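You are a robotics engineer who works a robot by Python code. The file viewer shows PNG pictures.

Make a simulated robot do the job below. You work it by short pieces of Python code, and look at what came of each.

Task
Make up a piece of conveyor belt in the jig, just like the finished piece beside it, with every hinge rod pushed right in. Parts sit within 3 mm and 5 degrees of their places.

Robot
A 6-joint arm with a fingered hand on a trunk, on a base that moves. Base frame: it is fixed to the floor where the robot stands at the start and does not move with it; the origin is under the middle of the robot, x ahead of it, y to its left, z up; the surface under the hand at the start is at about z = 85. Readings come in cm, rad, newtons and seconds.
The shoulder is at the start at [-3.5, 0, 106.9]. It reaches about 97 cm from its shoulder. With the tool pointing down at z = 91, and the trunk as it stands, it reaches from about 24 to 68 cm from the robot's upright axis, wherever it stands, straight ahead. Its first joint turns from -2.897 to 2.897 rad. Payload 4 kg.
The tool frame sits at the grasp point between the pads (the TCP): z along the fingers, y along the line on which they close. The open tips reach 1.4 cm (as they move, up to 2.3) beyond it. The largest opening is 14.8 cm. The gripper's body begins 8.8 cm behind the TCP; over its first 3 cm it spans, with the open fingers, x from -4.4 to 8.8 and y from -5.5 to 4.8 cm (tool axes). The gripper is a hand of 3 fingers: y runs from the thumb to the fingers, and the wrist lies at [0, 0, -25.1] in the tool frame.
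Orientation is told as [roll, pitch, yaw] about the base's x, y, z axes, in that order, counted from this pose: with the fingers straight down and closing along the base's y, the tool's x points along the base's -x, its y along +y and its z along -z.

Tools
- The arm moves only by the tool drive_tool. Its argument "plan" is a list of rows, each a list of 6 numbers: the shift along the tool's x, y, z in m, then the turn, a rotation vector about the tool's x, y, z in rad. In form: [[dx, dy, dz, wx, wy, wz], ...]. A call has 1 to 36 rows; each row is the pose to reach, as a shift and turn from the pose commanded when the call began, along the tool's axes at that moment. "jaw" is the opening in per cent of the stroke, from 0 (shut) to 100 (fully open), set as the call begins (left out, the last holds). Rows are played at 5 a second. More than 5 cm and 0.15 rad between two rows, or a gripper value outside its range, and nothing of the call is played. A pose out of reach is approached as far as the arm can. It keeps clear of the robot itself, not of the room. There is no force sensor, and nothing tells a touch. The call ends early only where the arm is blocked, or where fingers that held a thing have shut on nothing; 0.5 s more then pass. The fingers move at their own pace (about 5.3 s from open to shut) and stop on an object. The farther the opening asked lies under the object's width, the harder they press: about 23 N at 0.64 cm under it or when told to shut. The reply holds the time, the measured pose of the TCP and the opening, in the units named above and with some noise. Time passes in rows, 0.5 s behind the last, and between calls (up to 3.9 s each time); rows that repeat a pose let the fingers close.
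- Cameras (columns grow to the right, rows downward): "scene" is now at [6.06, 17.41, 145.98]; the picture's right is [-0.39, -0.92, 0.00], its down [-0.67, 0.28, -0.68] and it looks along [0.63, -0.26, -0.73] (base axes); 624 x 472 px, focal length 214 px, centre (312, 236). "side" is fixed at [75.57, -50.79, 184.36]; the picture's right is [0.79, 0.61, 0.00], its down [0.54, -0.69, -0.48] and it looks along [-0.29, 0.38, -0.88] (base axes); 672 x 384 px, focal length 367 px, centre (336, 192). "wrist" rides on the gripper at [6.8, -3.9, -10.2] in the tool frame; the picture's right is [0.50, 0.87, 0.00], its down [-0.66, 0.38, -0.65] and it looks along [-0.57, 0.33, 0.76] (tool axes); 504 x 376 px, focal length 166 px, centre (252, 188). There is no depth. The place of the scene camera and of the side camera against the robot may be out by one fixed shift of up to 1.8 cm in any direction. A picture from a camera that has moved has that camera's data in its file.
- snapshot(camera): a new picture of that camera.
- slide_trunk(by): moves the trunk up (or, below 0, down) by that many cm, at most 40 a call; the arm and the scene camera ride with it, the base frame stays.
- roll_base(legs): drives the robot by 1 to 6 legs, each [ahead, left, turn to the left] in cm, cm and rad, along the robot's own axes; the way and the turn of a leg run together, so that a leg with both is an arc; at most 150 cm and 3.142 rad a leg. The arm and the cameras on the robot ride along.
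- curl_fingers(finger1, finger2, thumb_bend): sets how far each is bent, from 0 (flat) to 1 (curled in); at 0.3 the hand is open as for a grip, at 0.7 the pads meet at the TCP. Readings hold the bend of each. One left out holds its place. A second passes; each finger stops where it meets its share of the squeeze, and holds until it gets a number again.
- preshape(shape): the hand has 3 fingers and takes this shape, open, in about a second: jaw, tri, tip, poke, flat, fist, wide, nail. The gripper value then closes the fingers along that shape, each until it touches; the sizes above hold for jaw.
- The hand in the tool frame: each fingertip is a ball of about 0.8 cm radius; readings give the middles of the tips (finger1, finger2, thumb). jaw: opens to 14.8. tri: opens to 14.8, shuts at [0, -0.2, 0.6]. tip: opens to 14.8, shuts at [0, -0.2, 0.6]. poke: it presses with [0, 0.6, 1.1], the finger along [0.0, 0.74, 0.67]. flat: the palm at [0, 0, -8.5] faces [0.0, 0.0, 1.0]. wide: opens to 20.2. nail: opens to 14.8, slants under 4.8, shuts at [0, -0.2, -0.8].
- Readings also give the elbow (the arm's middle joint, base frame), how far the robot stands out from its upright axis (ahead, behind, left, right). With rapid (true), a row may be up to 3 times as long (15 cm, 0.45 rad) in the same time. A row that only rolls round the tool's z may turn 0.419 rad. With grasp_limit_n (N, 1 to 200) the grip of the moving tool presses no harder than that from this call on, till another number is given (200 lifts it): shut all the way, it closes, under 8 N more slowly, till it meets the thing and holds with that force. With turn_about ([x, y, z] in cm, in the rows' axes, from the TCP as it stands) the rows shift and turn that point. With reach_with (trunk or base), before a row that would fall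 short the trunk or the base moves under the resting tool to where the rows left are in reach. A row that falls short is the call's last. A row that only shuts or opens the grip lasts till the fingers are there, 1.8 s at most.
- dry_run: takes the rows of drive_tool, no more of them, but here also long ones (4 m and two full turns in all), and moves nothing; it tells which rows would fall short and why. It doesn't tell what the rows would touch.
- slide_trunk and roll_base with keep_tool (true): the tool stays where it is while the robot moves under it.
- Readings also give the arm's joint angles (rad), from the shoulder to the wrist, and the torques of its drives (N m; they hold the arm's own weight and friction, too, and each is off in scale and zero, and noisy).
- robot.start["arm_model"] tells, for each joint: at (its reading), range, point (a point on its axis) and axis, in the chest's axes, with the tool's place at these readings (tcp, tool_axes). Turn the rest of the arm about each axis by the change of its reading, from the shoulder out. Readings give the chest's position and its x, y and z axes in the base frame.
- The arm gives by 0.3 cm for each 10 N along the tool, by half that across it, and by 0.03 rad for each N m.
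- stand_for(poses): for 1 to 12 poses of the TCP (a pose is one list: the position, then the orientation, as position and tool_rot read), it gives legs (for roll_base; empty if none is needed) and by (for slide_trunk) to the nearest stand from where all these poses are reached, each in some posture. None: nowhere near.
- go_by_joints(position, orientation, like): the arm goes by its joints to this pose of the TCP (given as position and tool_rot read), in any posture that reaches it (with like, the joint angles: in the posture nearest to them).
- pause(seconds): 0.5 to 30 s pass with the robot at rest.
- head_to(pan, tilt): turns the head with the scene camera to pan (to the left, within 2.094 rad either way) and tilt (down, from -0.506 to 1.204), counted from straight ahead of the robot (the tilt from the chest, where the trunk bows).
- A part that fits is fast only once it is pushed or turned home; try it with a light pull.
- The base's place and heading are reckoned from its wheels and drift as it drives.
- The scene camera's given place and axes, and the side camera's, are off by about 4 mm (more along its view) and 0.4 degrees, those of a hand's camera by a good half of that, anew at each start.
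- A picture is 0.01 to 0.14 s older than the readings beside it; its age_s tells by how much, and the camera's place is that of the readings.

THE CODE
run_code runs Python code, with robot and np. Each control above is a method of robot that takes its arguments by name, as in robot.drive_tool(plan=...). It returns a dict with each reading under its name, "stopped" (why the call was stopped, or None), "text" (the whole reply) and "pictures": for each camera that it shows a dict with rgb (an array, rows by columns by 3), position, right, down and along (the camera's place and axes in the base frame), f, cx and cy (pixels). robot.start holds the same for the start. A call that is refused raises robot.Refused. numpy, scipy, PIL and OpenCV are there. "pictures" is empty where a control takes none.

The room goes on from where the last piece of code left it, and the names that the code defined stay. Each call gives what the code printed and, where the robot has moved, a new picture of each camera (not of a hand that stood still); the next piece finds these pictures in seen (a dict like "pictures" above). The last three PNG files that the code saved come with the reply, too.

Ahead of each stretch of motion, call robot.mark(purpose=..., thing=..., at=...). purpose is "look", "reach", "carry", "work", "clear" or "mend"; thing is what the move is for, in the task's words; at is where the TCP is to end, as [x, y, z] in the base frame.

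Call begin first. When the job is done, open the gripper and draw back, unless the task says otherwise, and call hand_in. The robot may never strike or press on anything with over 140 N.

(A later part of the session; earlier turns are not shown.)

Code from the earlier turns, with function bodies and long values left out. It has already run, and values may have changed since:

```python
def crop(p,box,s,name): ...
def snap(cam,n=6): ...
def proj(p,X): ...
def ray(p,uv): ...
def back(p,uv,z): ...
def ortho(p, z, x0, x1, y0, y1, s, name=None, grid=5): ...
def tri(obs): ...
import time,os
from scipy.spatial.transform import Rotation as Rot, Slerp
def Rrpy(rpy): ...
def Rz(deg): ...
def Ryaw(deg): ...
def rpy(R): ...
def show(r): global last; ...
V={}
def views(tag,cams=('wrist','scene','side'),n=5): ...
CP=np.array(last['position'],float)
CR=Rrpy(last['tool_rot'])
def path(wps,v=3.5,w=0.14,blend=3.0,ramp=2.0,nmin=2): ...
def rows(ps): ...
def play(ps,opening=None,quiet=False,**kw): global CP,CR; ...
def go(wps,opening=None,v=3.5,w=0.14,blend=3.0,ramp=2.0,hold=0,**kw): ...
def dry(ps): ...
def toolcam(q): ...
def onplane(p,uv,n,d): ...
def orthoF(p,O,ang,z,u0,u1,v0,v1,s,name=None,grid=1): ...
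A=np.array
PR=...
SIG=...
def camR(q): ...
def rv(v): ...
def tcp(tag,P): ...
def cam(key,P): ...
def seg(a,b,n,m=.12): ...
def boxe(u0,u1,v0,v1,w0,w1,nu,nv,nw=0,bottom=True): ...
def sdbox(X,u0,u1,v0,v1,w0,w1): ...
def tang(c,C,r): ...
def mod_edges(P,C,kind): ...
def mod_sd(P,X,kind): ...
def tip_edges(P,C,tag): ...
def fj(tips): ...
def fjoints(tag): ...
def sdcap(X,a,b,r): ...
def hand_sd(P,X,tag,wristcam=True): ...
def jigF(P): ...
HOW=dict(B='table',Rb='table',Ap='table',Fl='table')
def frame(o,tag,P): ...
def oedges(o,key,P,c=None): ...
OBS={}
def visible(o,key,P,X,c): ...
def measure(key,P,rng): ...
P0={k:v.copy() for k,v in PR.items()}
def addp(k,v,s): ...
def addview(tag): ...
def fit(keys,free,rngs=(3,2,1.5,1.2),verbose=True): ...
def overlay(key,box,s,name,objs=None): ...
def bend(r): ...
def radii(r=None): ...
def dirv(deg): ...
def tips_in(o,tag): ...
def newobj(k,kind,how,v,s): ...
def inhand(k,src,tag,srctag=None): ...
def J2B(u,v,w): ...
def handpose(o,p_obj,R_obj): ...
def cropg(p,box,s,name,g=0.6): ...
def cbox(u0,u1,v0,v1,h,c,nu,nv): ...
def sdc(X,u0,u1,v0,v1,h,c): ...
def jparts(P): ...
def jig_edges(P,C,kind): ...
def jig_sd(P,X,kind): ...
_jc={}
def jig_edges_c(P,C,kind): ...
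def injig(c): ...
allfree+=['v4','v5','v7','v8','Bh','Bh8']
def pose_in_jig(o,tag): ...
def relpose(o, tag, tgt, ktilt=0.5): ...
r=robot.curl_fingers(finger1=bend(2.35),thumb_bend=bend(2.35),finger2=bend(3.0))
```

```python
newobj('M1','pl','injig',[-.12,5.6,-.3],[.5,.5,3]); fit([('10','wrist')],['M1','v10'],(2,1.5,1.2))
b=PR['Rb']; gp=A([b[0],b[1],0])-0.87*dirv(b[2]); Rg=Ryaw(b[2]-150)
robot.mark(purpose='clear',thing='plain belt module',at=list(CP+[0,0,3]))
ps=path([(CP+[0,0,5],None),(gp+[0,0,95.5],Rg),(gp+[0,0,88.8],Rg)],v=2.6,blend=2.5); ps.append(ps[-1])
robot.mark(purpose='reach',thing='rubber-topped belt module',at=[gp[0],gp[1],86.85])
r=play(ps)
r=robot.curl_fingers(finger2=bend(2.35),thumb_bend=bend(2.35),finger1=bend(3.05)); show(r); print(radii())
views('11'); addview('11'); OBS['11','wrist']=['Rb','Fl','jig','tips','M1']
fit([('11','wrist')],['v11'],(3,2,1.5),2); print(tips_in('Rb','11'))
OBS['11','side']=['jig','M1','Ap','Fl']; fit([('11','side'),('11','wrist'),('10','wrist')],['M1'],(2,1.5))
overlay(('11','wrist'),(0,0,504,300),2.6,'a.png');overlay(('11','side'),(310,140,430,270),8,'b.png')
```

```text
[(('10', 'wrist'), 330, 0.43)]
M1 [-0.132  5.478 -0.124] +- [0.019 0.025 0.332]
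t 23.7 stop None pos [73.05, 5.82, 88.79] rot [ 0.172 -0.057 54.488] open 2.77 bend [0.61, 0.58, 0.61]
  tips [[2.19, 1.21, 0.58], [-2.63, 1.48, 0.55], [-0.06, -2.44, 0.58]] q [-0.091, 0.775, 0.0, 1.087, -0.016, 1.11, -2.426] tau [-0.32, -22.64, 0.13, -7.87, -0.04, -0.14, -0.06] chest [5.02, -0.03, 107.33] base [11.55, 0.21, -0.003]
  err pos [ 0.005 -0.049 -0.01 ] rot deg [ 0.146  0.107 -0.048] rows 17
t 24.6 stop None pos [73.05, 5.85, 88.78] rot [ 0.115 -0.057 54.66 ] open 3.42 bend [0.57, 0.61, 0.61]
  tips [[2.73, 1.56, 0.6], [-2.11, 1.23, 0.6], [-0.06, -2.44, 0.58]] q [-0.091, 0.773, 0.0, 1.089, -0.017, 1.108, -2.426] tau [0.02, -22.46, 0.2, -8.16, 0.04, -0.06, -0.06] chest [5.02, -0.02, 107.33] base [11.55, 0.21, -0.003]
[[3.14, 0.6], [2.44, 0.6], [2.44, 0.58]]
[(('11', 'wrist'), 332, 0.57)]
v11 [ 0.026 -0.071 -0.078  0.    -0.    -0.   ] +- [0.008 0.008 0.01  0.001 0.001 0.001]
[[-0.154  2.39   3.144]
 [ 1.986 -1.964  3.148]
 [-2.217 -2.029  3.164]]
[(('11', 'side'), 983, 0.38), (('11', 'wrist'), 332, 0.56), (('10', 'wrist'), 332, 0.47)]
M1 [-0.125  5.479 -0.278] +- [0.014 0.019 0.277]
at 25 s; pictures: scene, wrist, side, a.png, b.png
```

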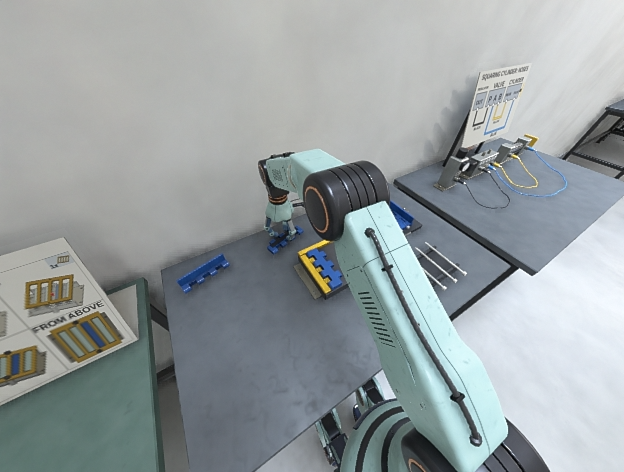

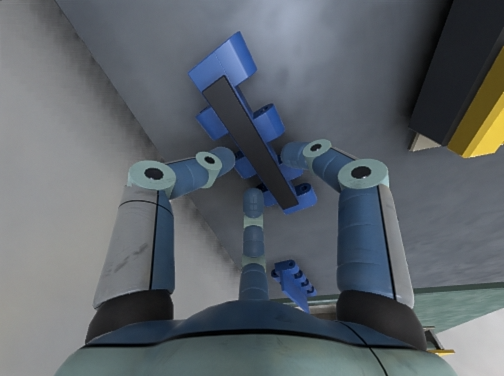

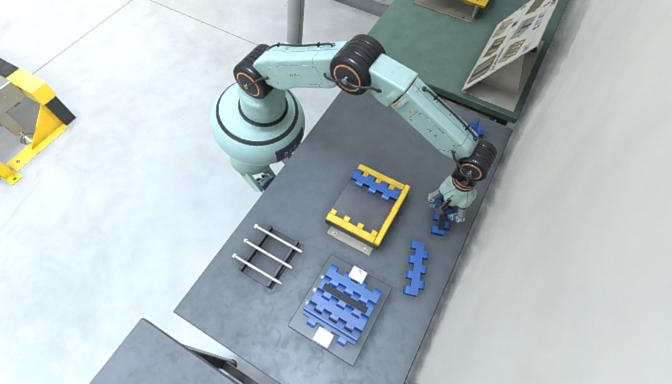

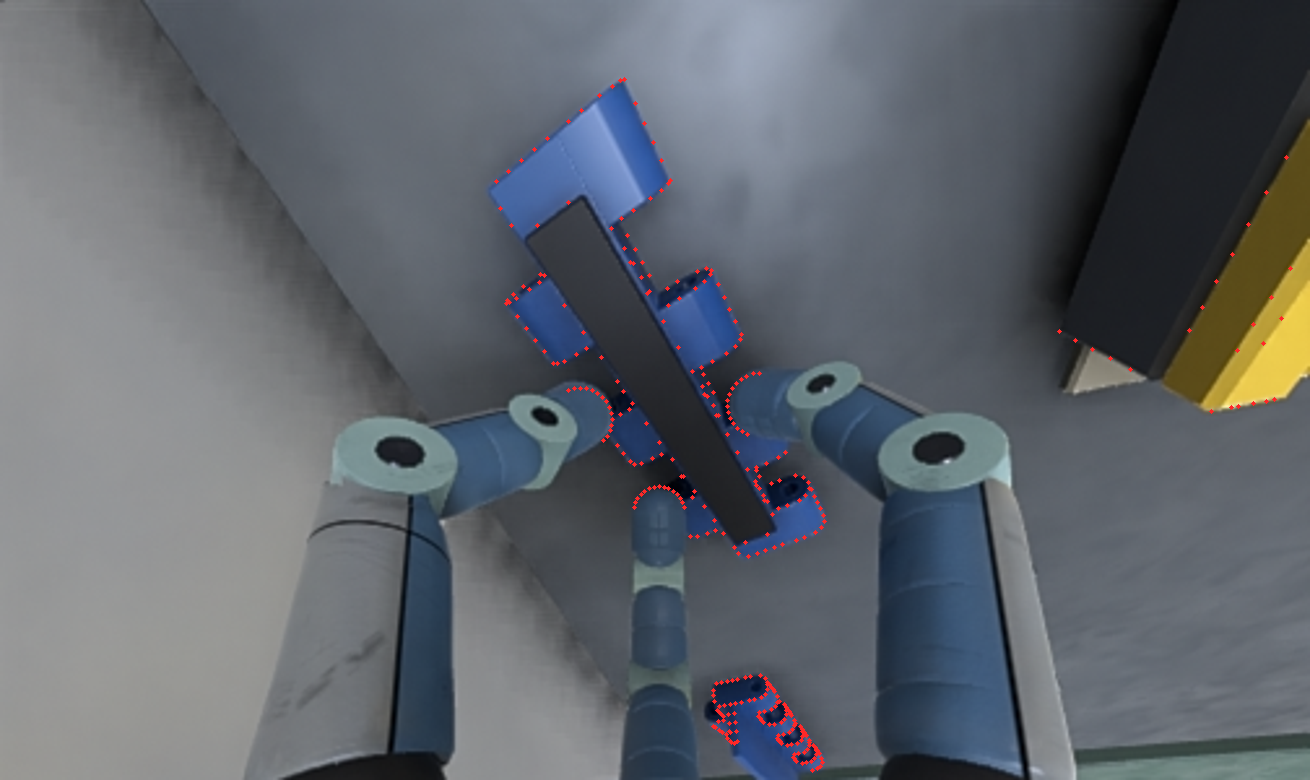

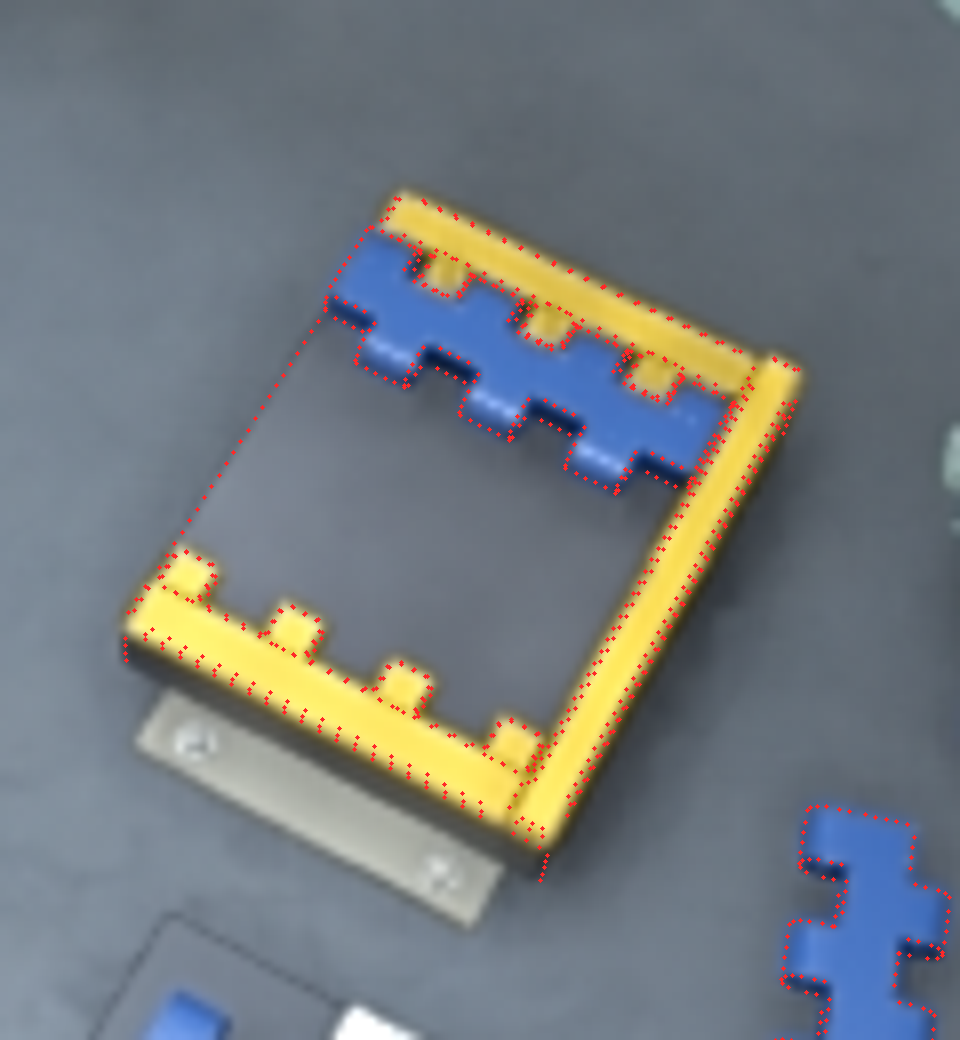

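```python
def jig_edges(P,C,kind):
    u0,u1,u2,wo,wi,ti,h,hb,tw,s,ht,c,ct,b0,bw=P['jd']; zb=P['zt'][0]-P['jig'][2]
    E=[seg((b0,-bw,0),(b0,bw,0),36,.03),seg((b0,-bw,zb),(b0,bw,zb),20,.03)]
    for a,nu,nv in jparts(P): E+=cbox(*a,nu,nv)
    return np.vstack(E)
_jc.clear(); PR['rub']=A([6.42,.92,.28])
allfree+=['v9','v10','v11','Bh9','M1']
t0=time.time(); fit(list(OBS),allfree,(2,1.5,1.2)); print(time.time()-t0); print(tips_in('Rb','11'))
overlay(('11','wrist'),(160,20,350,230),5,'a.png')
```

```text
[(('0', 'wrist'), 880, 0.29), (('1', 'wrist'), 997, 0.29), (('2', 'wrist'), 376, 0.34), (('0', 'scene'), 959, 0.32), (('1', 'scene'), 1187, 0.3), (('1', 'side'), 1331, 0.29), (('2', 'scene'), 153, 0.26), (('3', 'wrist'), 336, 0.31), (('3', 'side'), 1311, 0.28), (('3', 'scene'), 193, 0.2), (('4', 'wrist'), 288, 0.32), (('5', 'wrist'), 190, 0.3), (('7', 'wrist'), 249, 0.25), (('8', 'wrist'), 335, 0.26), (('9', 'wrist'), 295, 0.25), (('10', 'wrist'), 326, 0.32), (('11', 'wrist'), 314, 0.45), (('11', 'side'), 961, 0.31)]
B [54.279 25.369 24.622] +- [0.023 0.022 0.111]
Rb [ 72.213   5.518 204.74 ] +- [0.021 0.024 0.09 ]
Fl [ 67.596  34.339 201.392] +- [0.031 0.028 0.157]
Ap [ 75.458 -13.989 204.479] +- [0.038 0.033 0.214]
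jig [53.238 -7.377 89.125  8.274] +- [0.027 0.023 0.027 0.065]
zt [84.969] +- [0.03]
scene [-0.036 -0.39   0.843 -0.004  0.002 -0.003] +- [0.184 0.177 0.085 0.002 0.003 0.002]
side [ 0.171  0.629 -0.533  0.001  0.    -0.004] +- [0.231 0.248 0.163 0.002 0.002 0.001]
odo [-0.166  0.12  -0.001] +- [0.053 0.081 0.001]
wrist [-0.055 -0.047  0.431  0.002 -0.004  0.002] +- [0.011 0.014 0.026 0.001 0.001 0.001]
tipr [0.828] +- [0.008]
md [15.131  3.824  1.501  1.036  2.052] +- [0.017 0.019 0.011 0.007 0.006]
rub [6.411 1.037 0.206] +- [0.016 0.013 0.014]
fl [7.535 0.2   2.778] +- [0.021 0.01  0.088]
jd [-7.719  7.628  9.209 10.522  8.479  7.015  0.63   1.21   1.694  2.179  0.631  0.195  0.087 -7.703 10.7  ] +- [0.074 0.022 0.023 0.014 0.017 0.024 0.008 0.008 0.04  0.007 0.014 0.005 0.017 0.022 0.3  ]
B2 [46.711 19.128 22.436] +- [0.021 0.019 0.083]
Bh [-0.049  0.816 -1.816 -0.32   0.464  0.473] +- [0.018 0.038 0.048 0.707 0.451 0.299]
Bh8 [-0.045  0.777 -1.756  1.072 -0.413  0.752] +- [0.018 0.035 0.045 0.695 0.583 0.369]
Bh9 [-0.055  0.757 -1.761  0.27  -0.435  0.001] +- [0.02  0.045 0.055 0.875 0.566 0.385]
M1 [-0.111  5.462 -0.111] +- [0.026 0.027 0.299]
36.08307766914368
[[-0.135  2.375  3.141]
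 [ 1.991 -1.986  3.143]
 [-2.213 -2.037  3.16 ]]
at 25 s; pictures: a.png
```

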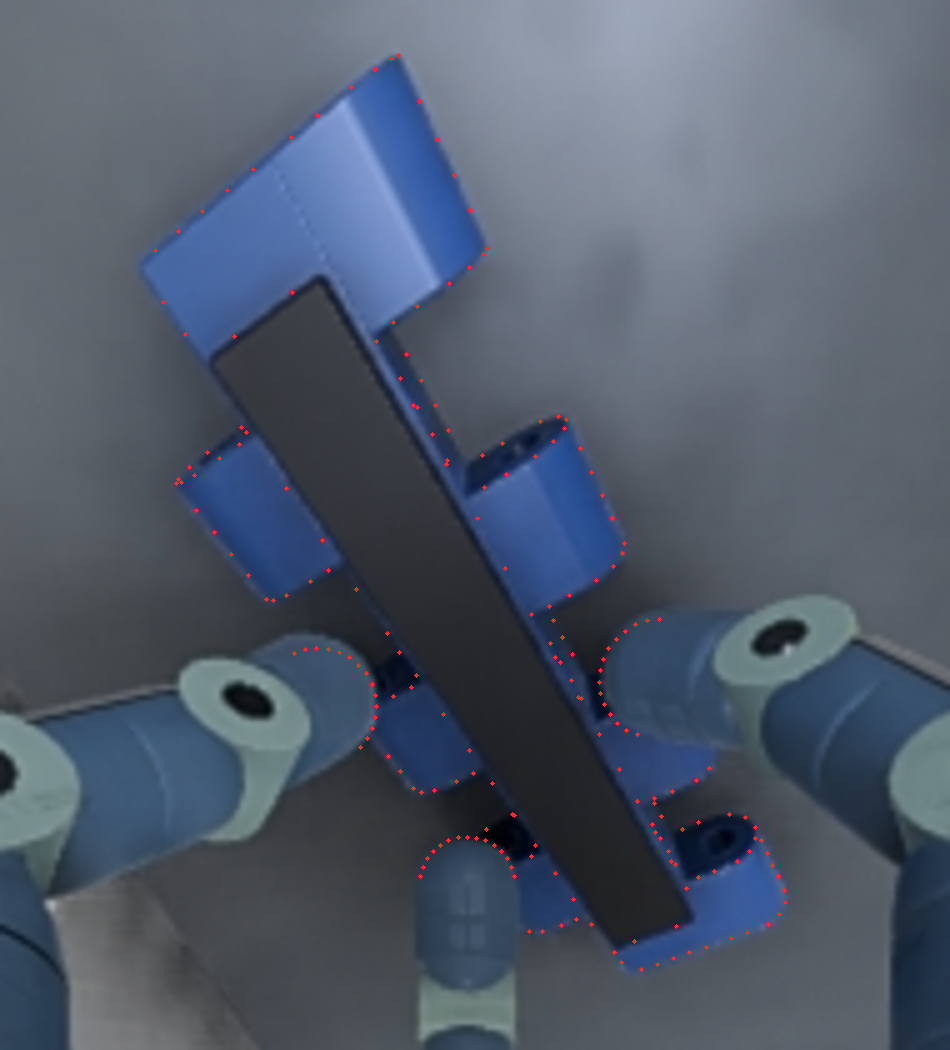

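```python
def tip_edges(P,C,tag):
    E=[]; r=P['tipr'][0]
    for c,dj in zip(A(V[tag,'wrist']['rd']['fingertips'])+P.get('t'+tag,np.zeros(9)).reshape(3,3),fjoints(tag)):
        d=c-C; D=np.linalg.norm(d); d=d/D; e=c-dj[1]; e=e-d*(d@e); e/=np.linalg.norm(e); g=np.cross(d,e)
        an=np.radians(np.linspace(-80,80,15))[:,None]; rr=r*np.sqrt(1-(r/D)**2)
        E.append(np.c_[c-d*r*r/D+rr*(np.cos(an)*e+np.sin(an)*g),-np.sin(an)*e+np.cos(an)*g])
    return np.vstack(E)
def tips_in(o,tag):
    p,R=tcp(tag,PR); X=(A(V[tag,'wrist']['rd']['fingertips'])+PR.get('t'+tag,np.zeros(9)).reshape(3,3))@R.T+p; p,R=frame(o,tag,PR); return (X-p)@R
def addtips(tag): addp('t'+tag,np.zeros(9),[.06]*9)
for t in('1','2','4','11'): addtips(t); allfree.append('t'+t)
for t in('0','3'): OBS[t,'wrist']=[o for o in OBS[t,'wrist'] if o!='tips']
P0['rub']=A([6.4,.9,.3]);PR['rub']=P0['rub'].copy();SIG['rub']=[.1,.01,.05]
b=PR['Rb']
r=go([(CP+0.03*dirv(b[2]-90)-0.15*dirv(b[2])+[0,0,-.6],None),(CP+0.03*dirv(b[2]-90)-0.15*dirv(b[2])+[0,0,-1.87],None)],v=1,blend=.3)
r=play([(CP,CR)]*2,opening=0,grasp_limit_n=12); print(radii())
views('12',('wrist',)); addview('12'); inhand('Rh','Rb','12')
assert 2.2<r['opening']<3.2
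robot.mark(purpose='carry',thing='rubber-topped belt module',at=list(J2B(0,-1.1,1.8)))
r=go([(CP+[0,0,2.0],None)],v=1)
views('13',('wrist',)); addview('13'); OBS['13','wrist']=['Rh','Fl','jig']
fit([('13','wrist')],['Rh','v13'],(4,3,2,1.5)); print(tips_in('Rh','13'))
overlay(('13','wrist'),(160,20,350,230),5,'a.png')
```

```text
t 25.7 stop None pos [73.2, 5.84, 86.75] rot [-0.057  0.    54.431] open 3.45 bend [0.57, 0.61, 0.61]
  tips [[2.73, 1.56, 0.6], [-2.11, 1.23, 0.6], [-0.06, -2.44, 0.58]] q [-0.093, 0.805, 0.0, 1.087, -0.017, 1.08, -2.423] tau [-0.4, -22.63, 0.02, -8.04, 0.11, -0.05, -0.1] chest [5.02, -0.03, 107.33] base [11.55, 0.21, -0.003]
  err pos [ 0.032 -0.119 -0.18 ] rot deg [-0.033 -0.047 -0.105] rows 4
t 26.6 stop None pos [73.2, 5.86, 86.73] rot [ 0.     0.    54.546] open 2.64 bend [0.6, 0.65, 0.63]
  tips [[2.18, 1.29, 0.6], [-1.55, 0.89, 0.61], [0.0, -1.94, 0.65]] q [-0.093, 0.805, 0.0, 1.087, -0.017, 1.08, -2.423] tau [-0.06, -22.89, 0.18, -8.12, -0.02, -0.18, -0.07] chest [5.03, -0.02, 107.33] base [11.55, 0.21, -0.003]
  err pos [ 0.032 -0.099 -0.2  ] rot deg [0.    0.    0.009] rows 2
[[2.53, 0.6], [1.79, 0.61], [1.94, 0.65]]
t 27.7 stop None pos [73.1, 6.08, 88.89] rot [ 0.    -0.115 54.546] open 2.68 bend [0.61, 0.65, 0.64]
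  tips [[2.11, 1.15, 0.46], [-1.49, 1.0, 0.4], [-0.03, -1.82, 0.48]] q [-0.096, 0.78, 0.0, 1.072, -0.017, 1.119, -2.421] tau [0.19, -22.65, 0.35, -8.95, 0.05, 0.01, -0.08] chest [5.03, -0.02, 107.33] base [11.55, 0.21, -0.003]
  err pos [-0.068  0.121 -0.04 ] rot deg [ 0.093 -0.066  0.009] rows 4
[(('13', 'wrist'), 284, 0.45)]
Rh [ 0.039  0.855 -1.674 -0.213  0.269  0.217] +- [0.007 0.012 0.018 0.496 0.159 0.082]
[[-0.089  1.543  1.219]
 [ 1.558 -1.661  1.276]
 [-1.615 -1.784  1.18 ]]
at 28 s; pictures: scene, wrist, side, a.png
```

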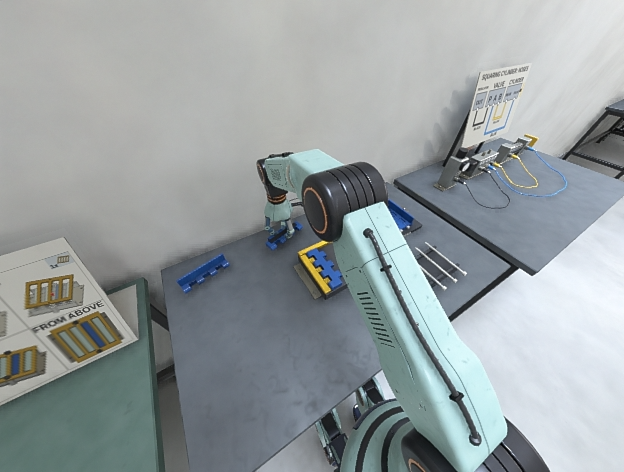

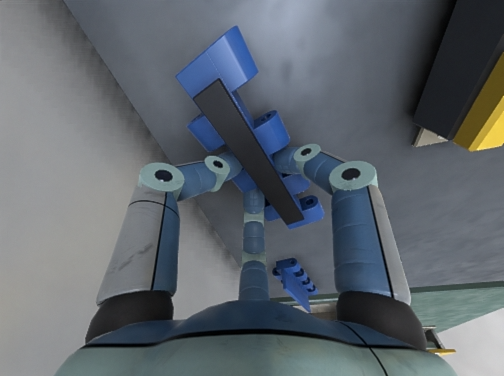

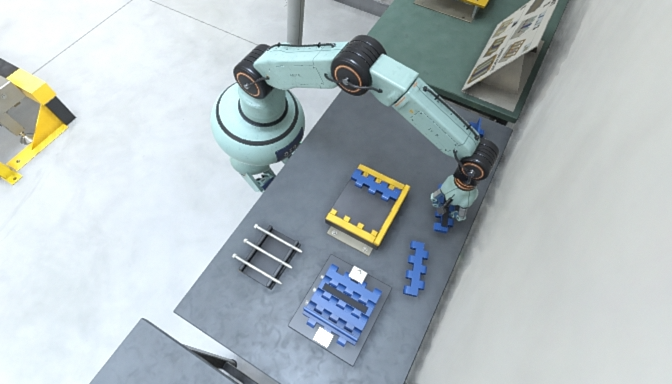

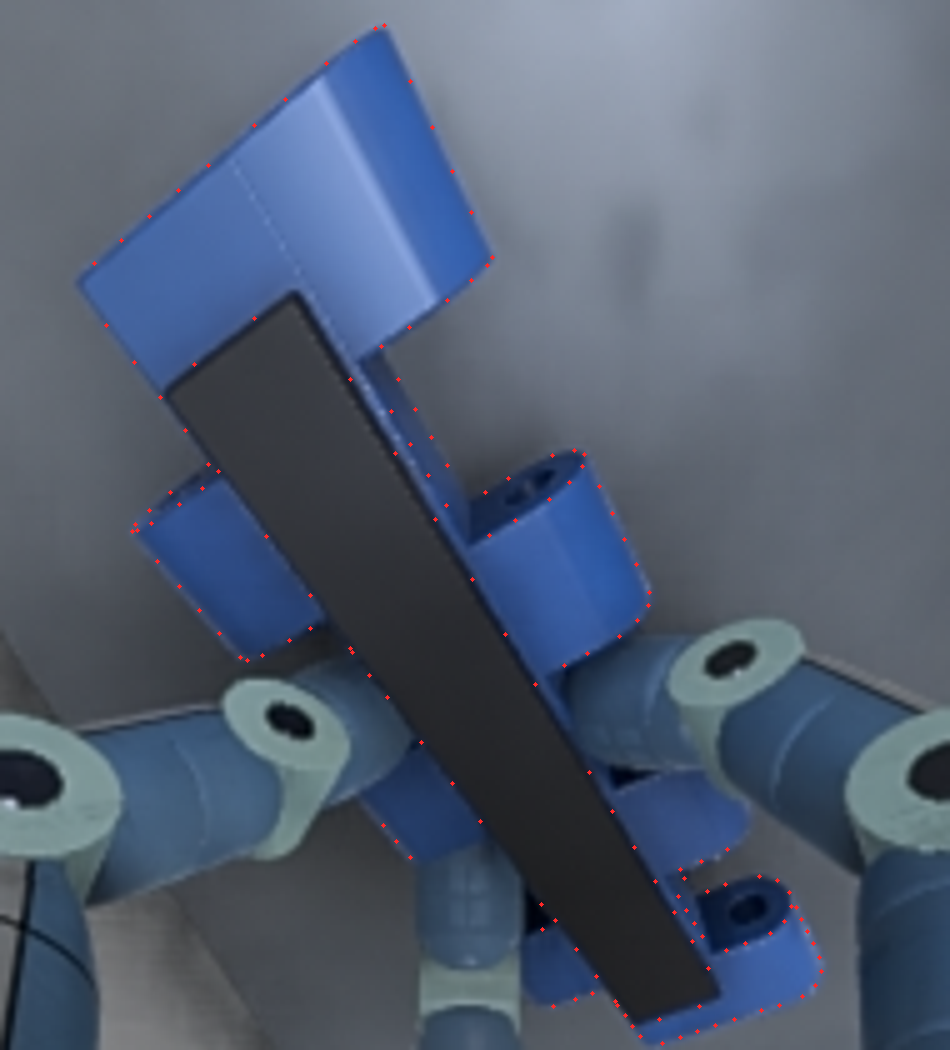

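```python
p,R=handpose('Rh',J2B(-.12,-.3,1.8),jigF(PR)[1]); print(p,np.degrees(rpy(R)))
r=go([(CP+[-2,-.5,6.5],Ryaw(45)),(p+[0,0,2.5],R),(p,R)],v=3,w=.13,hold=1)
views('14'); addview('14'); inhand('Rh14','Rh','14'); OBS['14','wrist']=['Rh14','jig','M1','Ap']
fit([('14','wrist')],['Rh14','v14','M1'],(4,3,2,1.5),2); print(pose_in_jig('Rh14','14'))
overlay(('14','wrist'),(0,0,504,300),2.6,'a.png');crop(V['14','wrist'],(0,0,504,300),2.6,'b.png')
```

```text
[53.237 -8.55  92.596] [  0.354   0.036 -52.139]
t 32.1 stop None pos [53.23, -8.61, 92.52] rot [  0.401  -0.057 -52.082] open 2.68 bend [0.62, 0.65, 0.63]
  tips [[2.11, 1.15, 0.46], [-1.57, 0.88, 0.47], [-0.01, -1.86, 0.52]] q [0.202, 0.255, 0.0, 1.939, 0.056, 0.777, -0.901] tau [0.46, -14.81, 0.36, -7.26, -0.05, -0.11, -0.04] chest [5.02, -0.02, 107.33] base [11.55, 0.21, -0.003]
  err pos [-0.007 -0.06  -0.076] rot deg [-0.045 -0.094  0.057] rows 20
[(('14', 'wrist'), 536, 0.44)]
Rh14 [ 0.033  0.816 -1.667  0.218 -0.023 -0.356] +- [0.008 0.011 0.018 0.465 0.166 0.081]
v14 [0.001 0.05  0.039 0.    0.001 0.   ] +- [0.008 0.009 0.008 0.001 0.001 0.001]
M1 [-0.044  5.519 -0.853] +- [0.012 0.013 0.139]
[-0.198 -0.34   1.753  0.19  -0.077 -0.309]
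at 32 s; pictures: scene, wrist, side, a.png, b.png
```

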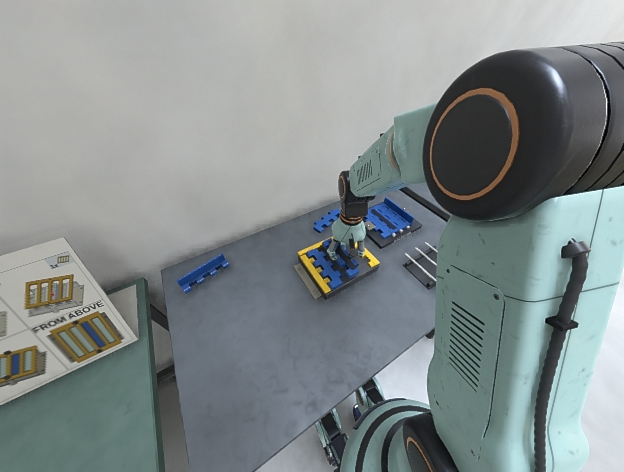

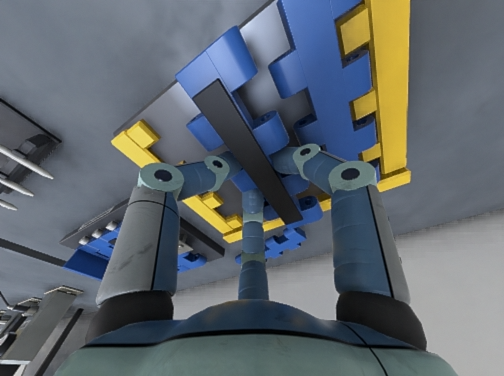

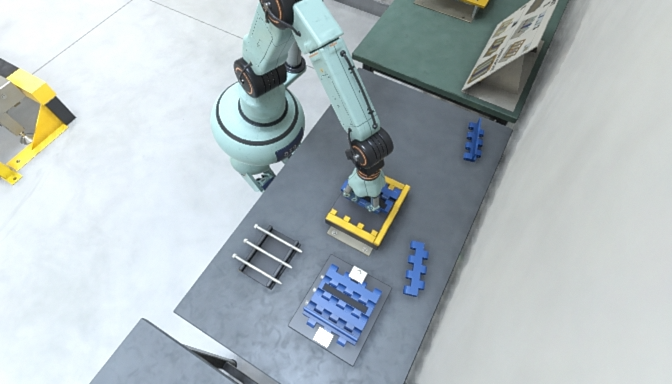

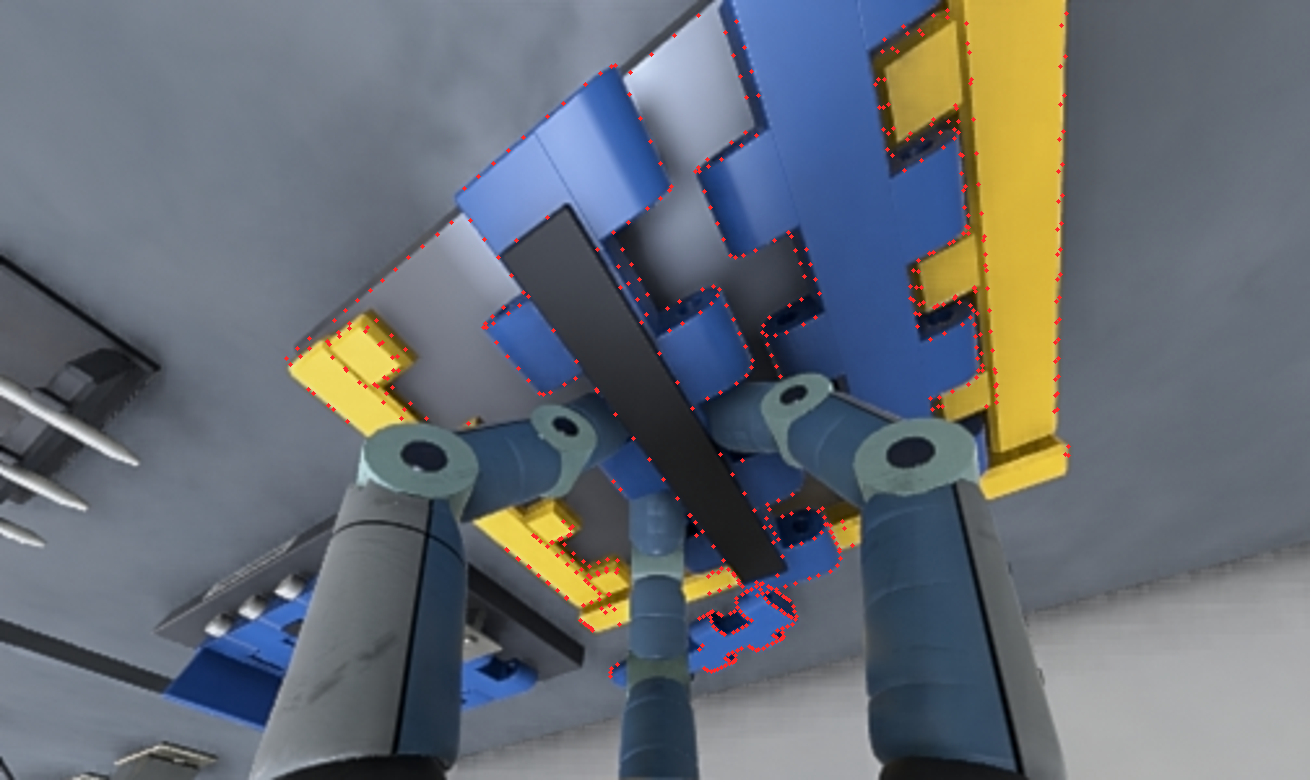

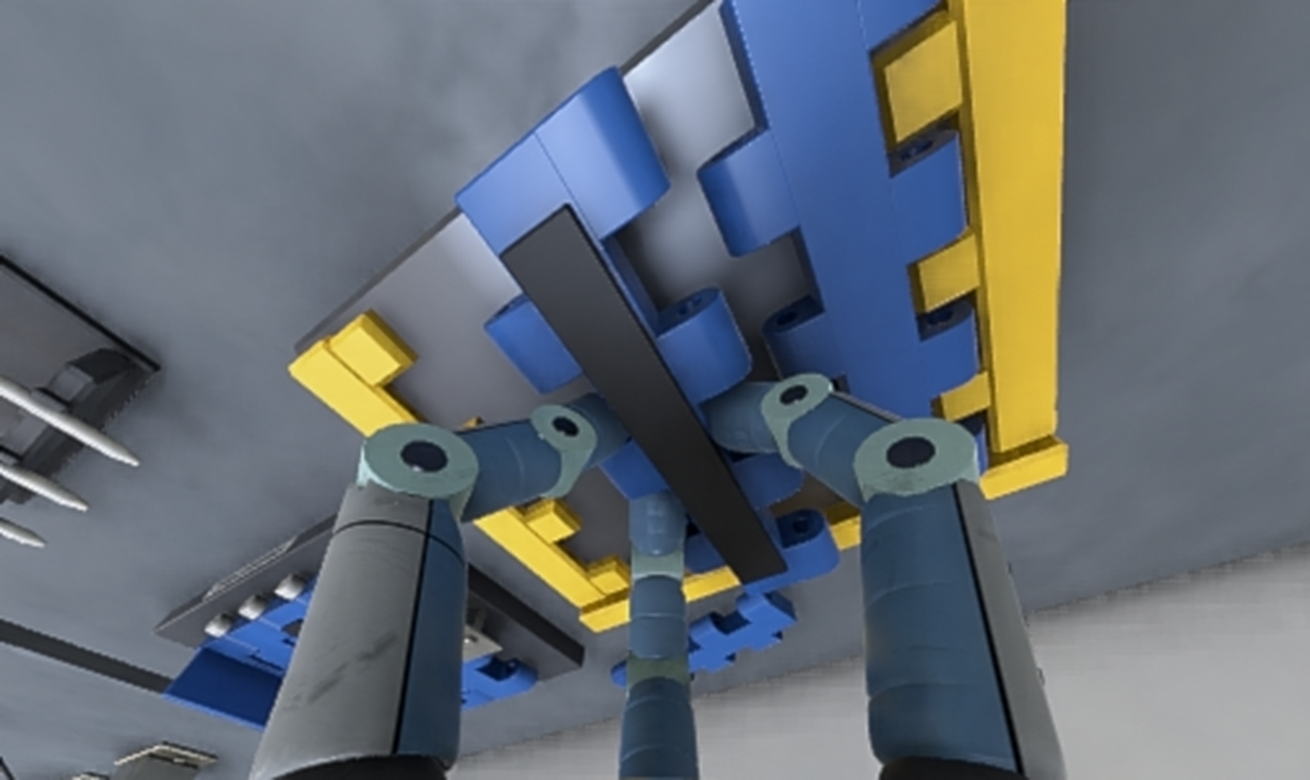

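```python
import inspect
def isview(k): return k[0] in 'vst' and (k[1:],'wrist') in V
def fit(keys,free,rngs=(3,2,1.5,1.2),verbose=True):
    idx=np.cumsum([0]+[len(PR[k]) for k in free]); sg=np.concatenate([A(SIG[k],float) for k in free]); x0=np.concatenate([P0[k] for k in free])
    def res(key,M,P,only=None,base=None):
        c=cam(key,P); return [((proj(c,oedges(o,key,P,c)[0][i])-m)*n).sum(1) if only is None or o==only else base[j] for j,(o,i,m,n,w) in enumerate(M)]
    for rng in rngs:
        Js=[];rs=[];ws=[];info=[]
        for key in keys:
            M=measure(key,PR,rng)
            if not M: continue
            rb=res(key,M,PR); r=np.concatenate(rb); J=np.zeros((len(r),idx[-1]))
            for a,k in enumerate(free):
                if k in('wrist','scene','side') and k!=key[1]: continue
                if k in HOW and k not in OBS[key]: continue
                if isview(k) and k[1:]!=key[0]: continue
                only=k if k in HOW else 'jig' if k=='jd' else 'tips' if (isview(k) and k[0]=='t') or k=='tipr' else None
                for b in range(len(PR[k])):
                    Q=dict(PR); Q[k]=PR[k].copy(); Q[k][b]+=1e-5; J[:,idx[a]+b]=(np.concatenate(res(key,M,Q,only,rb))-r)/1e-5
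            w=np.concatenate([m[4] for m in M]); Js.append(J);rs.append(r);ws.append(w); info.append('%s%s:%d/%.2f'%(key[0],key[1][:2],len(r),np.sqrt((w*w*r*r).sum()/(w*w).sum())))
        J=np.vstack(Js);r=np.concatenate(rs);w=np.concatenate(ws); x=np.concatenate([PR[k] for k in free]); dx=np.zeros_like(x)
        for it in range(8):
            e=r+J@dx; ww=w*w/(1+(e/(.25*rng))**2)/.6**2
            Hs=J.T@(J*ww[:,None])+np.diag(1/sg**2); dx=-np.linalg.solve(Hs,J.T@(ww*r)+(x-x0)/sg**2)
        for a,k in enumerate(free): PR[k]=PR[k]+dx[idx[a]:idx[a+1]]
    sd=np.sqrt(np.diag(np.linalg.inv(Hs)))
    if verbose:
        print(*info)
        for a,k in enumerate(free):
            if verbose==2 or not isview(k): print(k,PR[k],'+-',sd[idx[a]:idx[a+1]])
allfree+=['v13','v14','Rh','Rh14']
fit(list(OBS),allfree,(2,1.5,1.2,1.2)); print(pose_in_jig('Rh14','14'))
for k in allfree:
    if isview(k) and k[0]!='s': print(k,PR[k])
overlay(('14','wrist'),(100,0,420,250),4,'a.png')
```

```text
0wr:849/0.28 1wr:999/0.28 2wr:383/0.34 0sc:950/0.30 1sc:1185/0.29 1si:1338/0.28 2sc:154/0.28 3wr:290/0.31 3si:1324/0.27 3sc:192/0.21 4wr:293/0.31 5wr:188/0.30 7wr:250/0.25 8wr:330/0.28 9wr:291/0.27 10wr:315/0.31 11wr:336/0.40 11si:959/0.32 13wr:274/0.38 14wr:533/0.35
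B [54.251 25.359 24.646] +- [0.024 0.023 0.111]
Rb [ 72.2     5.505 204.788] +- [0.021 0.023 0.087]
Fl [ 67.558  34.33  201.416] +- [0.029 0.026 0.139]
Ap [ 75.447 -14.008 204.521] +- [0.035 0.031 0.19 ]
jig [53.218 -7.394 89.151  8.286] +- [0.024 0.022 0.042 0.059]
zt [85.004] +- [0.043]
scene [-0.026 -0.424  0.8   -0.004  0.002 -0.003] +- [0.184 0.178 0.09  0.002 0.003 0.002]
side [ 0.214  0.674 -0.58   0.001 -0.    -0.004] +- [0.226 0.237 0.161 0.002 0.002 0.001]
odo [-0.165  0.136 -0.001] +- [0.052 0.079 0.001]
wrist [-0.049 -0.05   0.387  0.002 -0.004  0.002] +- [0.017 0.024 0.039 0.001 0.001 0.001]
tipr [0.844] +- [0.013]
md [15.132  3.815  1.502  1.033  2.053] +- [0.016 0.015 0.01  0.005 0.005]
rub [6.4   0.911 0.289] +- [0.012 0.006 0.011]
fl [7.535 0.2   2.775] +- [0.021 0.01  0.087]
jd [-7.704  7.64   9.22  10.521  8.465  7.029  0.629  1.212  1.731  2.183  0.624  0.194  0.092 -7.704 10.7  ] +- [0.026 0.018 0.019 0.012 0.012 0.017 0.007 0.007 0.027 0.007 0.013 0.004 0.012 0.016 0.3  ]
B2 [46.682 19.116 22.45 ] +- [0.023 0.022 0.084]
Bh [-0.054  0.779 -1.776 -0.119  0.387  0.425] +- [0.021 0.036 0.055 0.661 0.449 0.299]
Bh8 [-0.047  0.748 -1.726  1.283 -0.532  0.74 ] +- [0.022 0.038 0.056 0.689 0.574 0.374]
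Bh9 [-0.059  0.728 -1.729  0.287 -0.491  0.009] +- [0.023 0.047 0.064 0.879 0.573 0.385]
M1 [-0.064  5.498 -0.865] +- [0.016 0.014 0.136]
Rh [ 0.016  0.878 -1.646 -0.049  0.248  0.211] +- [0.019 0.019 0.045 0.511 0.171 0.102]
Rh14 [ 0.004  0.844 -1.63   0.44   0.073 -0.354] +- [0.019 0.019 0.045 0.475 0.18  0.097]
[-0.207 -0.341  1.749  0.405 -0.003 -0.309]
v0 [-0.004  0.003 -0.011  0.     0.    -0.   ]
v1 [-0.007 -0.012 -0.048 -0.     0.001  0.   ]
v2 [-0.025 -0.009 -0.029 -0.     0.    -0.   ]
v3 [-0.035  0.017  0.001  0.    -0.     0.   ]
v4 [-0.008  0.015 -0.052  0.     0.    -0.   ]
v5 [-0.01  -0.001  0.067  0.    -0.001  0.   ]
v7 [ 0.037  0.019 -0.026  0.     0.    -0.   ]
v8 [ 0.001  0.01   0.071  0.    -0.    -0.   ]
v9 [ 0.015 -0.011  0.036 -0.    -0.     0.   ]
v10 [ 0.003  0.015  0.047  0.    -0.    -0.   ]
v11 [-0.008 -0.025 -0.049 -0.    -0.     0.   ]
t1 [ 0.09   0.014 -0.017 -0.013  0.002 -0.02   0.005 -0.01  -0.003]
t2 [-0.013 -0.051  0.017 -0.027 -0.002 -0.024  0.013 -0.026  0.011]
t4 [ 0.026  0.006  0.003 -0.007  0.011 -0.011 -0.005 -0.04   0.001]
t11 [ 0.071  0.02   0.018 -0.003  0.036 -0.019  0.06  -0.03   0.038]
v13 [ 0.033 -0.027 -0.03   0.    -0.    -0.   ]
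v14 [0.005 0.006 0.024 0.    0.    0.   ]
at 32 s; pictures: a.png
```

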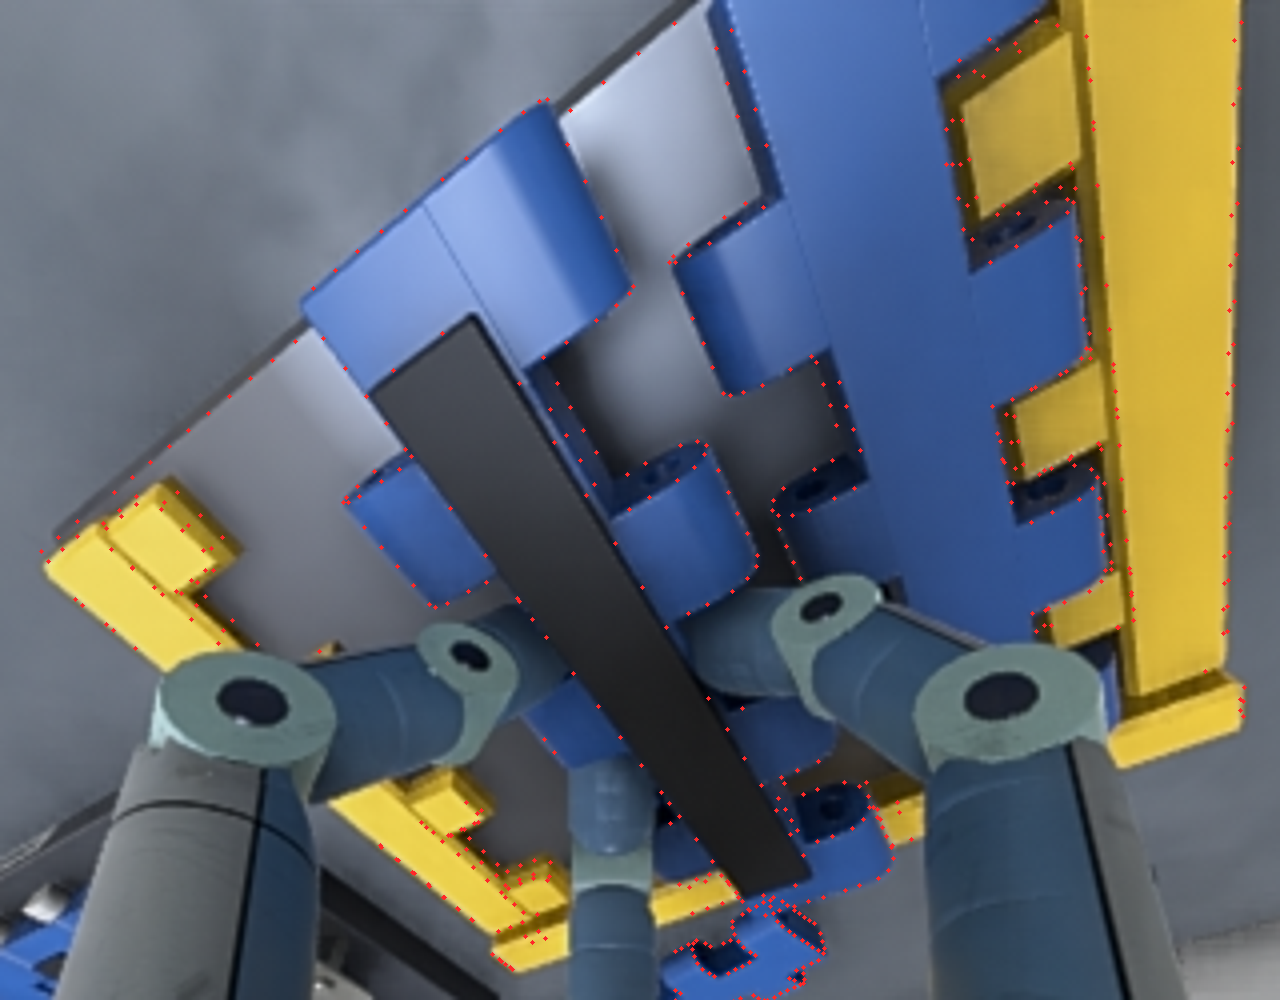

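```python
r=go([relpose('Rh14','14',(-.1,-.25,1.3)),relpose('Rh14','14',(-.1,-.25,0.02))],v=.8,blend=.3,hold=1)
views('15',('wrist',)); addview('15'); inhand('Rh15','Rh14','15'); OBS['15','wrist']=['Rh15','jig','M1']
fit([('15','wrist')],['Rh15','v15'],(4,3,2,1.5),0); x=pose_in_jig('Rh15','15'); print(x)
assert abs(x[0]+.09)<.1 and x[2]<.15
r=robot.curl_fingers(finger2=bend(2.25),thumb_bend=bend(2.25),finger1=bend(2.9)); show(r); print(radii())
views('16'); addview('16'); newobj('M2','rub','injig',[x[0],x[1],x[5]],[.5,.5,3]); OBS['16','wrist']=['M2','jig','M1']
fit([('16','wrist')],['M2','M1','v16'],(4,3,2,1.5),2); print(tips_in('M2','16'))
overlay(('16','wrist'),(100,0,420,250),4,'a.png')
```

```text
t 33.3 stop None pos [53.34, -8.47, 90.85] rot [  0.344   0.    -51.91 ] open 2.63 bend [0.61, 0.65, 0.63]
  tips [[2.11, 1.15, 0.46], [-1.57, 0.88, 0.47], [0.04, -1.8, 0.56]] q [0.197, 0.288, 0.0, 1.948, 0.056, 0.735, -0.897] tau [0.87, -15.4, 0.39, -6.48, 0.06, -0.09, -0.07] chest [5.02, -0.02, 107.33] base [11.55, 0.21, -0.003]
  err pos [ 0.006 -0.033 -0.019] rot deg [ 0.166  0.014 -0.08 ] rows 6
[-0.062 -0.185  0.019  0.022  0.205 -0.112]
t 34.6 stop None pos [53.37, -8.49, 90.96] rot [  0.344   0.    -51.91 ] open 3.06 bend [0.58, 0.62, 0.62]
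  tips [[2.62, 1.48, 0.72], [-1.95, 1.09, 0.6], [-0.04, -2.28, 0.58]] q [0.197, 0.286, 0.0, 1.948, 0.058, 0.737, -0.899] tau [0.48, -14.33, 0.09, -6.41, 0.1, -0.06, -0.06] chest [5.02, -0.03, 107.33] base [11.55, 0.21, -0.003]
[[3.01, 0.72], [2.23, 0.6], [2.28, 0.58]]
16wr:489/0.50
M2 [-0.129 -0.202 -0.151] +- [0.011 0.011 0.09 ]
M1 [-0.055  5.571 -0.624] +- [0.012 0.01  0.109]
v16 [ 0.004  0.04  -0.057  0.     0.    -0.   ] +- [0.007 0.007 0.007 0.001 0.001 0.001]
[[ 0.048  2.158  1.037]
 [ 1.987 -1.999  1.15 ]
 [-1.887 -2.022  1.148]]
at 35 s; pictures: scene, wrist, side, a.png
```

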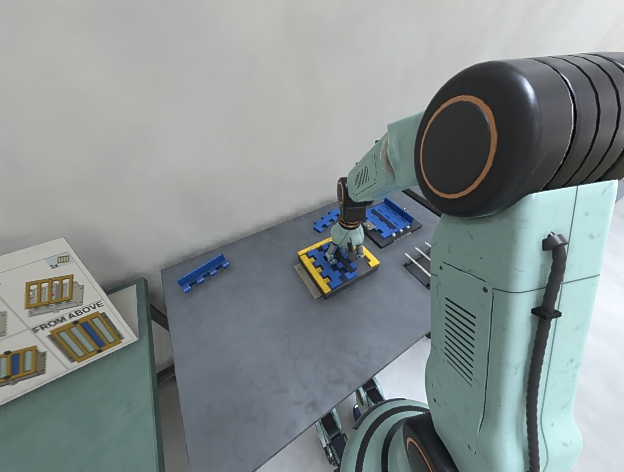

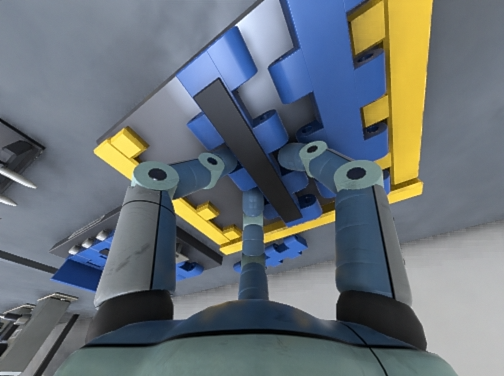

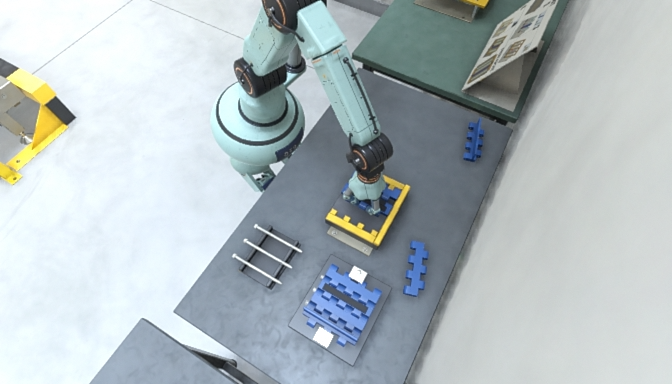

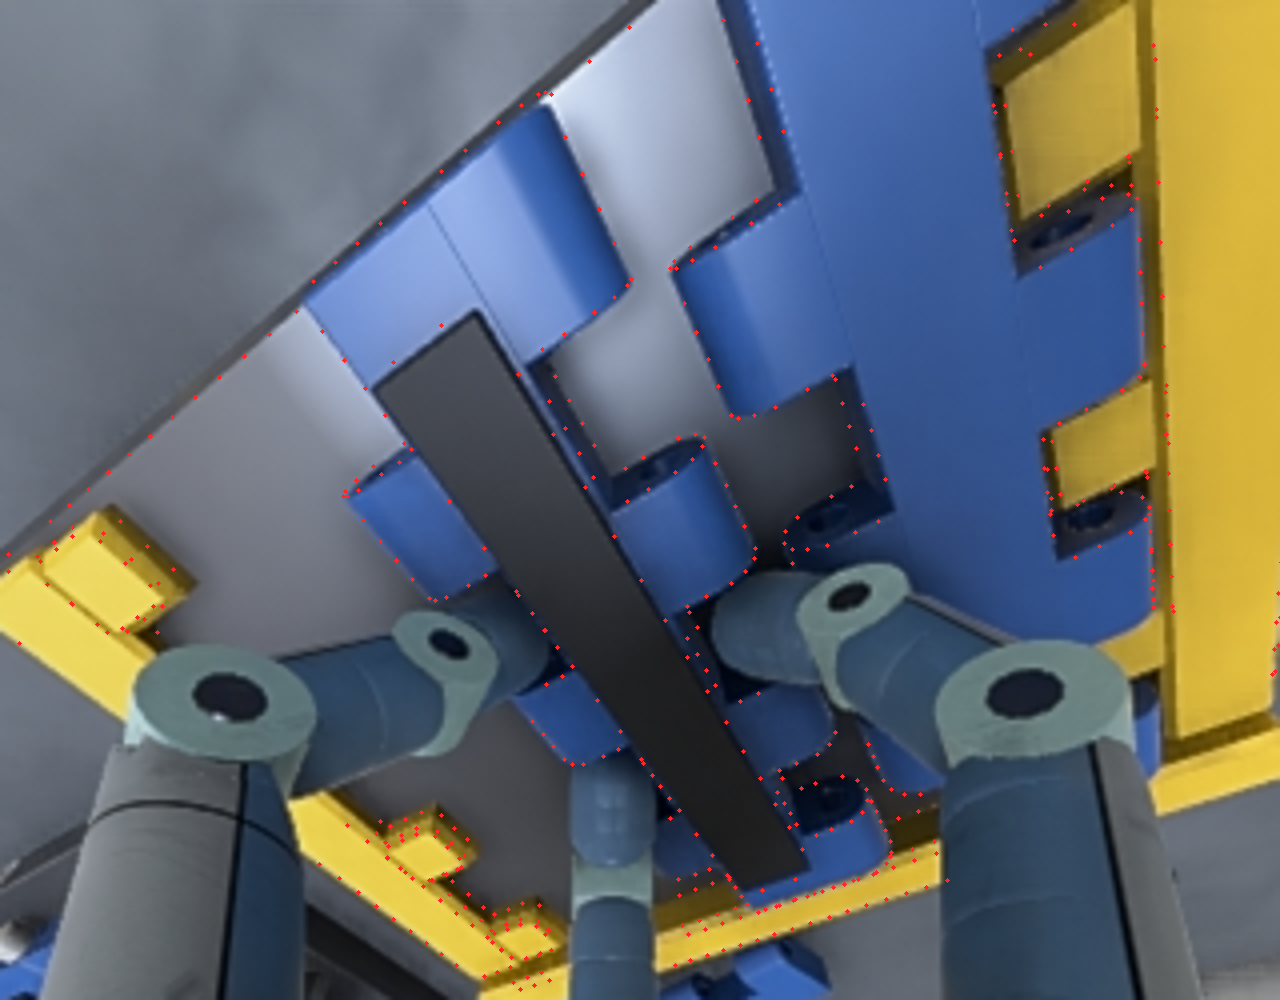

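```python
def ex2(a,b): return np.hypot(np.maximum(a,0),np.maximum(b,0))+np.minimum(np.maximum(a,b),0)
def mod_exact(X):
    L,p,T,b,kw=PR['md']; s=(L-kw)/6; r=T/2
    d=ex2(np.abs(X[...,0])-L/2,ex2(np.abs(X[...,1])-b,np.abs(X[...,2]-r)-r))
    for k in range(-3,4):
        vv=X[...,1]*(1 if k%2 else -1); d=np.minimum(d,ex2(np.abs(X[...,0]-k*s)-kw/2,np.hypot(vv-np.clip(vv,0,p/2),X[...,2]-r)-r))
    return d
def clear(o,tag,p,R,shift=(0,0,0),t0=0):
    po,Ro=frame(o,tag,PR); out=[]
    for J in fjoints(tag):
        X=J[0]+np.linspace(t0,1,15)[:,None]*(J[1]-J[0]); out.append(mod_exact((X@R.T+p-po)@Ro-A(shift)).min()-.84)
    return A(out)
JR=jigF(PR)[1]; EU,EV,EW=JR.T
def tilted(tag,pair,ang,du,dv,dw,cmd=True):
    p,R=tcp(tag,PR); piv=p+R@A(V[tag,'wrist']['rd']['fingertips'])[pair].mean(0)
    if cmd: p,R=V[tag,'wrist']['cmd']
    D=rv(EU*np.radians(ang)); return piv+D@(p-piv)+JR@A([du,dv,dw]),D@R
for ang,dv,dw in((0,0,0),(10,.05,.1),(19,.13,.15)):
    p,R=tilted('16',[1,2],ang,0,dv,dw,False); print(ang,clear('M2','16',p,R),clear('M2','16',p,R,t0=.2),clear('M1','16',p,R))
p,R=tilted('16',[1,2],19,0,2.3,.15,False); print(clear('M1','16',p,R))
robot.mark(purpose='work',thing='rubber-topped belt module',at=list(p))
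r=go([tilted('16',[1,2],19,0,.3,.15)],w=.08,hold=1)
views('17'); addview('17'); newobj('M2b','rub','injig',PR['M2']+[0,.15,0],[.5,.5,3]); newobj('M1b','pl','injig',PR['M1'],[.5,.5,3]); OBS['17','wrist']=['M2b','jig','M1b']
fit([('17','wrist')],['M2b','M1b','v17'],(4,3,2,1.5),2); print(tips_in('M2b','17'))
overlay(('17','wrist'),(100,0,420,250),4,'a.png')
```

```text
0 [0.262 0.063 0.02 ] [0.273 0.061 0.193] [-0.096  4.361  4.396]
10 [0.332 0.076 0.02 ] [0.589 0.093 0.205] [0.441 4.32  4.354]
19 [ 0.654 -0.004  0.018] [1.086 0.082 0.208] [0.932 4.247 4.279]
[0.208 2.152 2.183]
t 36.4 stop None pos [53.36, -8.54, 91.3] rot [  9.855  16.215 -50.478] open 3.17 bend [0.58, 0.62, 0.62]
  tips [[2.66, 1.56, 0.5], [-1.95, 1.09, 0.6], [-0.04, -2.28, 0.58]] q [0.358, 0.375, 0.0, 1.836, 0.428, 0.977, -1.302] tau [1.33, -16.38, 0.22, -6.56, 0.31, 0.16, -0.09] chest [5.04, -0.03, 107.33] base [11.55, 0.21, -0.003]
  err pos [ 0.034 -0.154 -0.067] rot deg [-0.111  0.065  0.006] rows 8
17wr:490/0.43
M2b [-0.096 -0.084 -0.443] +- [0.01  0.012 0.105]
M1b [-0.057  5.653 -0.622] +- [0.012 0.013 0.137]
v17 [-0.038  0.101  0.03   0.     0.     0.   ] +- [0.007 0.008 0.006 0.001 0.001 0.001]
[[-0.002  2.148  2.683]
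 [ 1.918 -1.807  1.215]
 [-1.955 -1.862  1.217]]
at 36 s; pictures: scene, wrist, side, a.png
```

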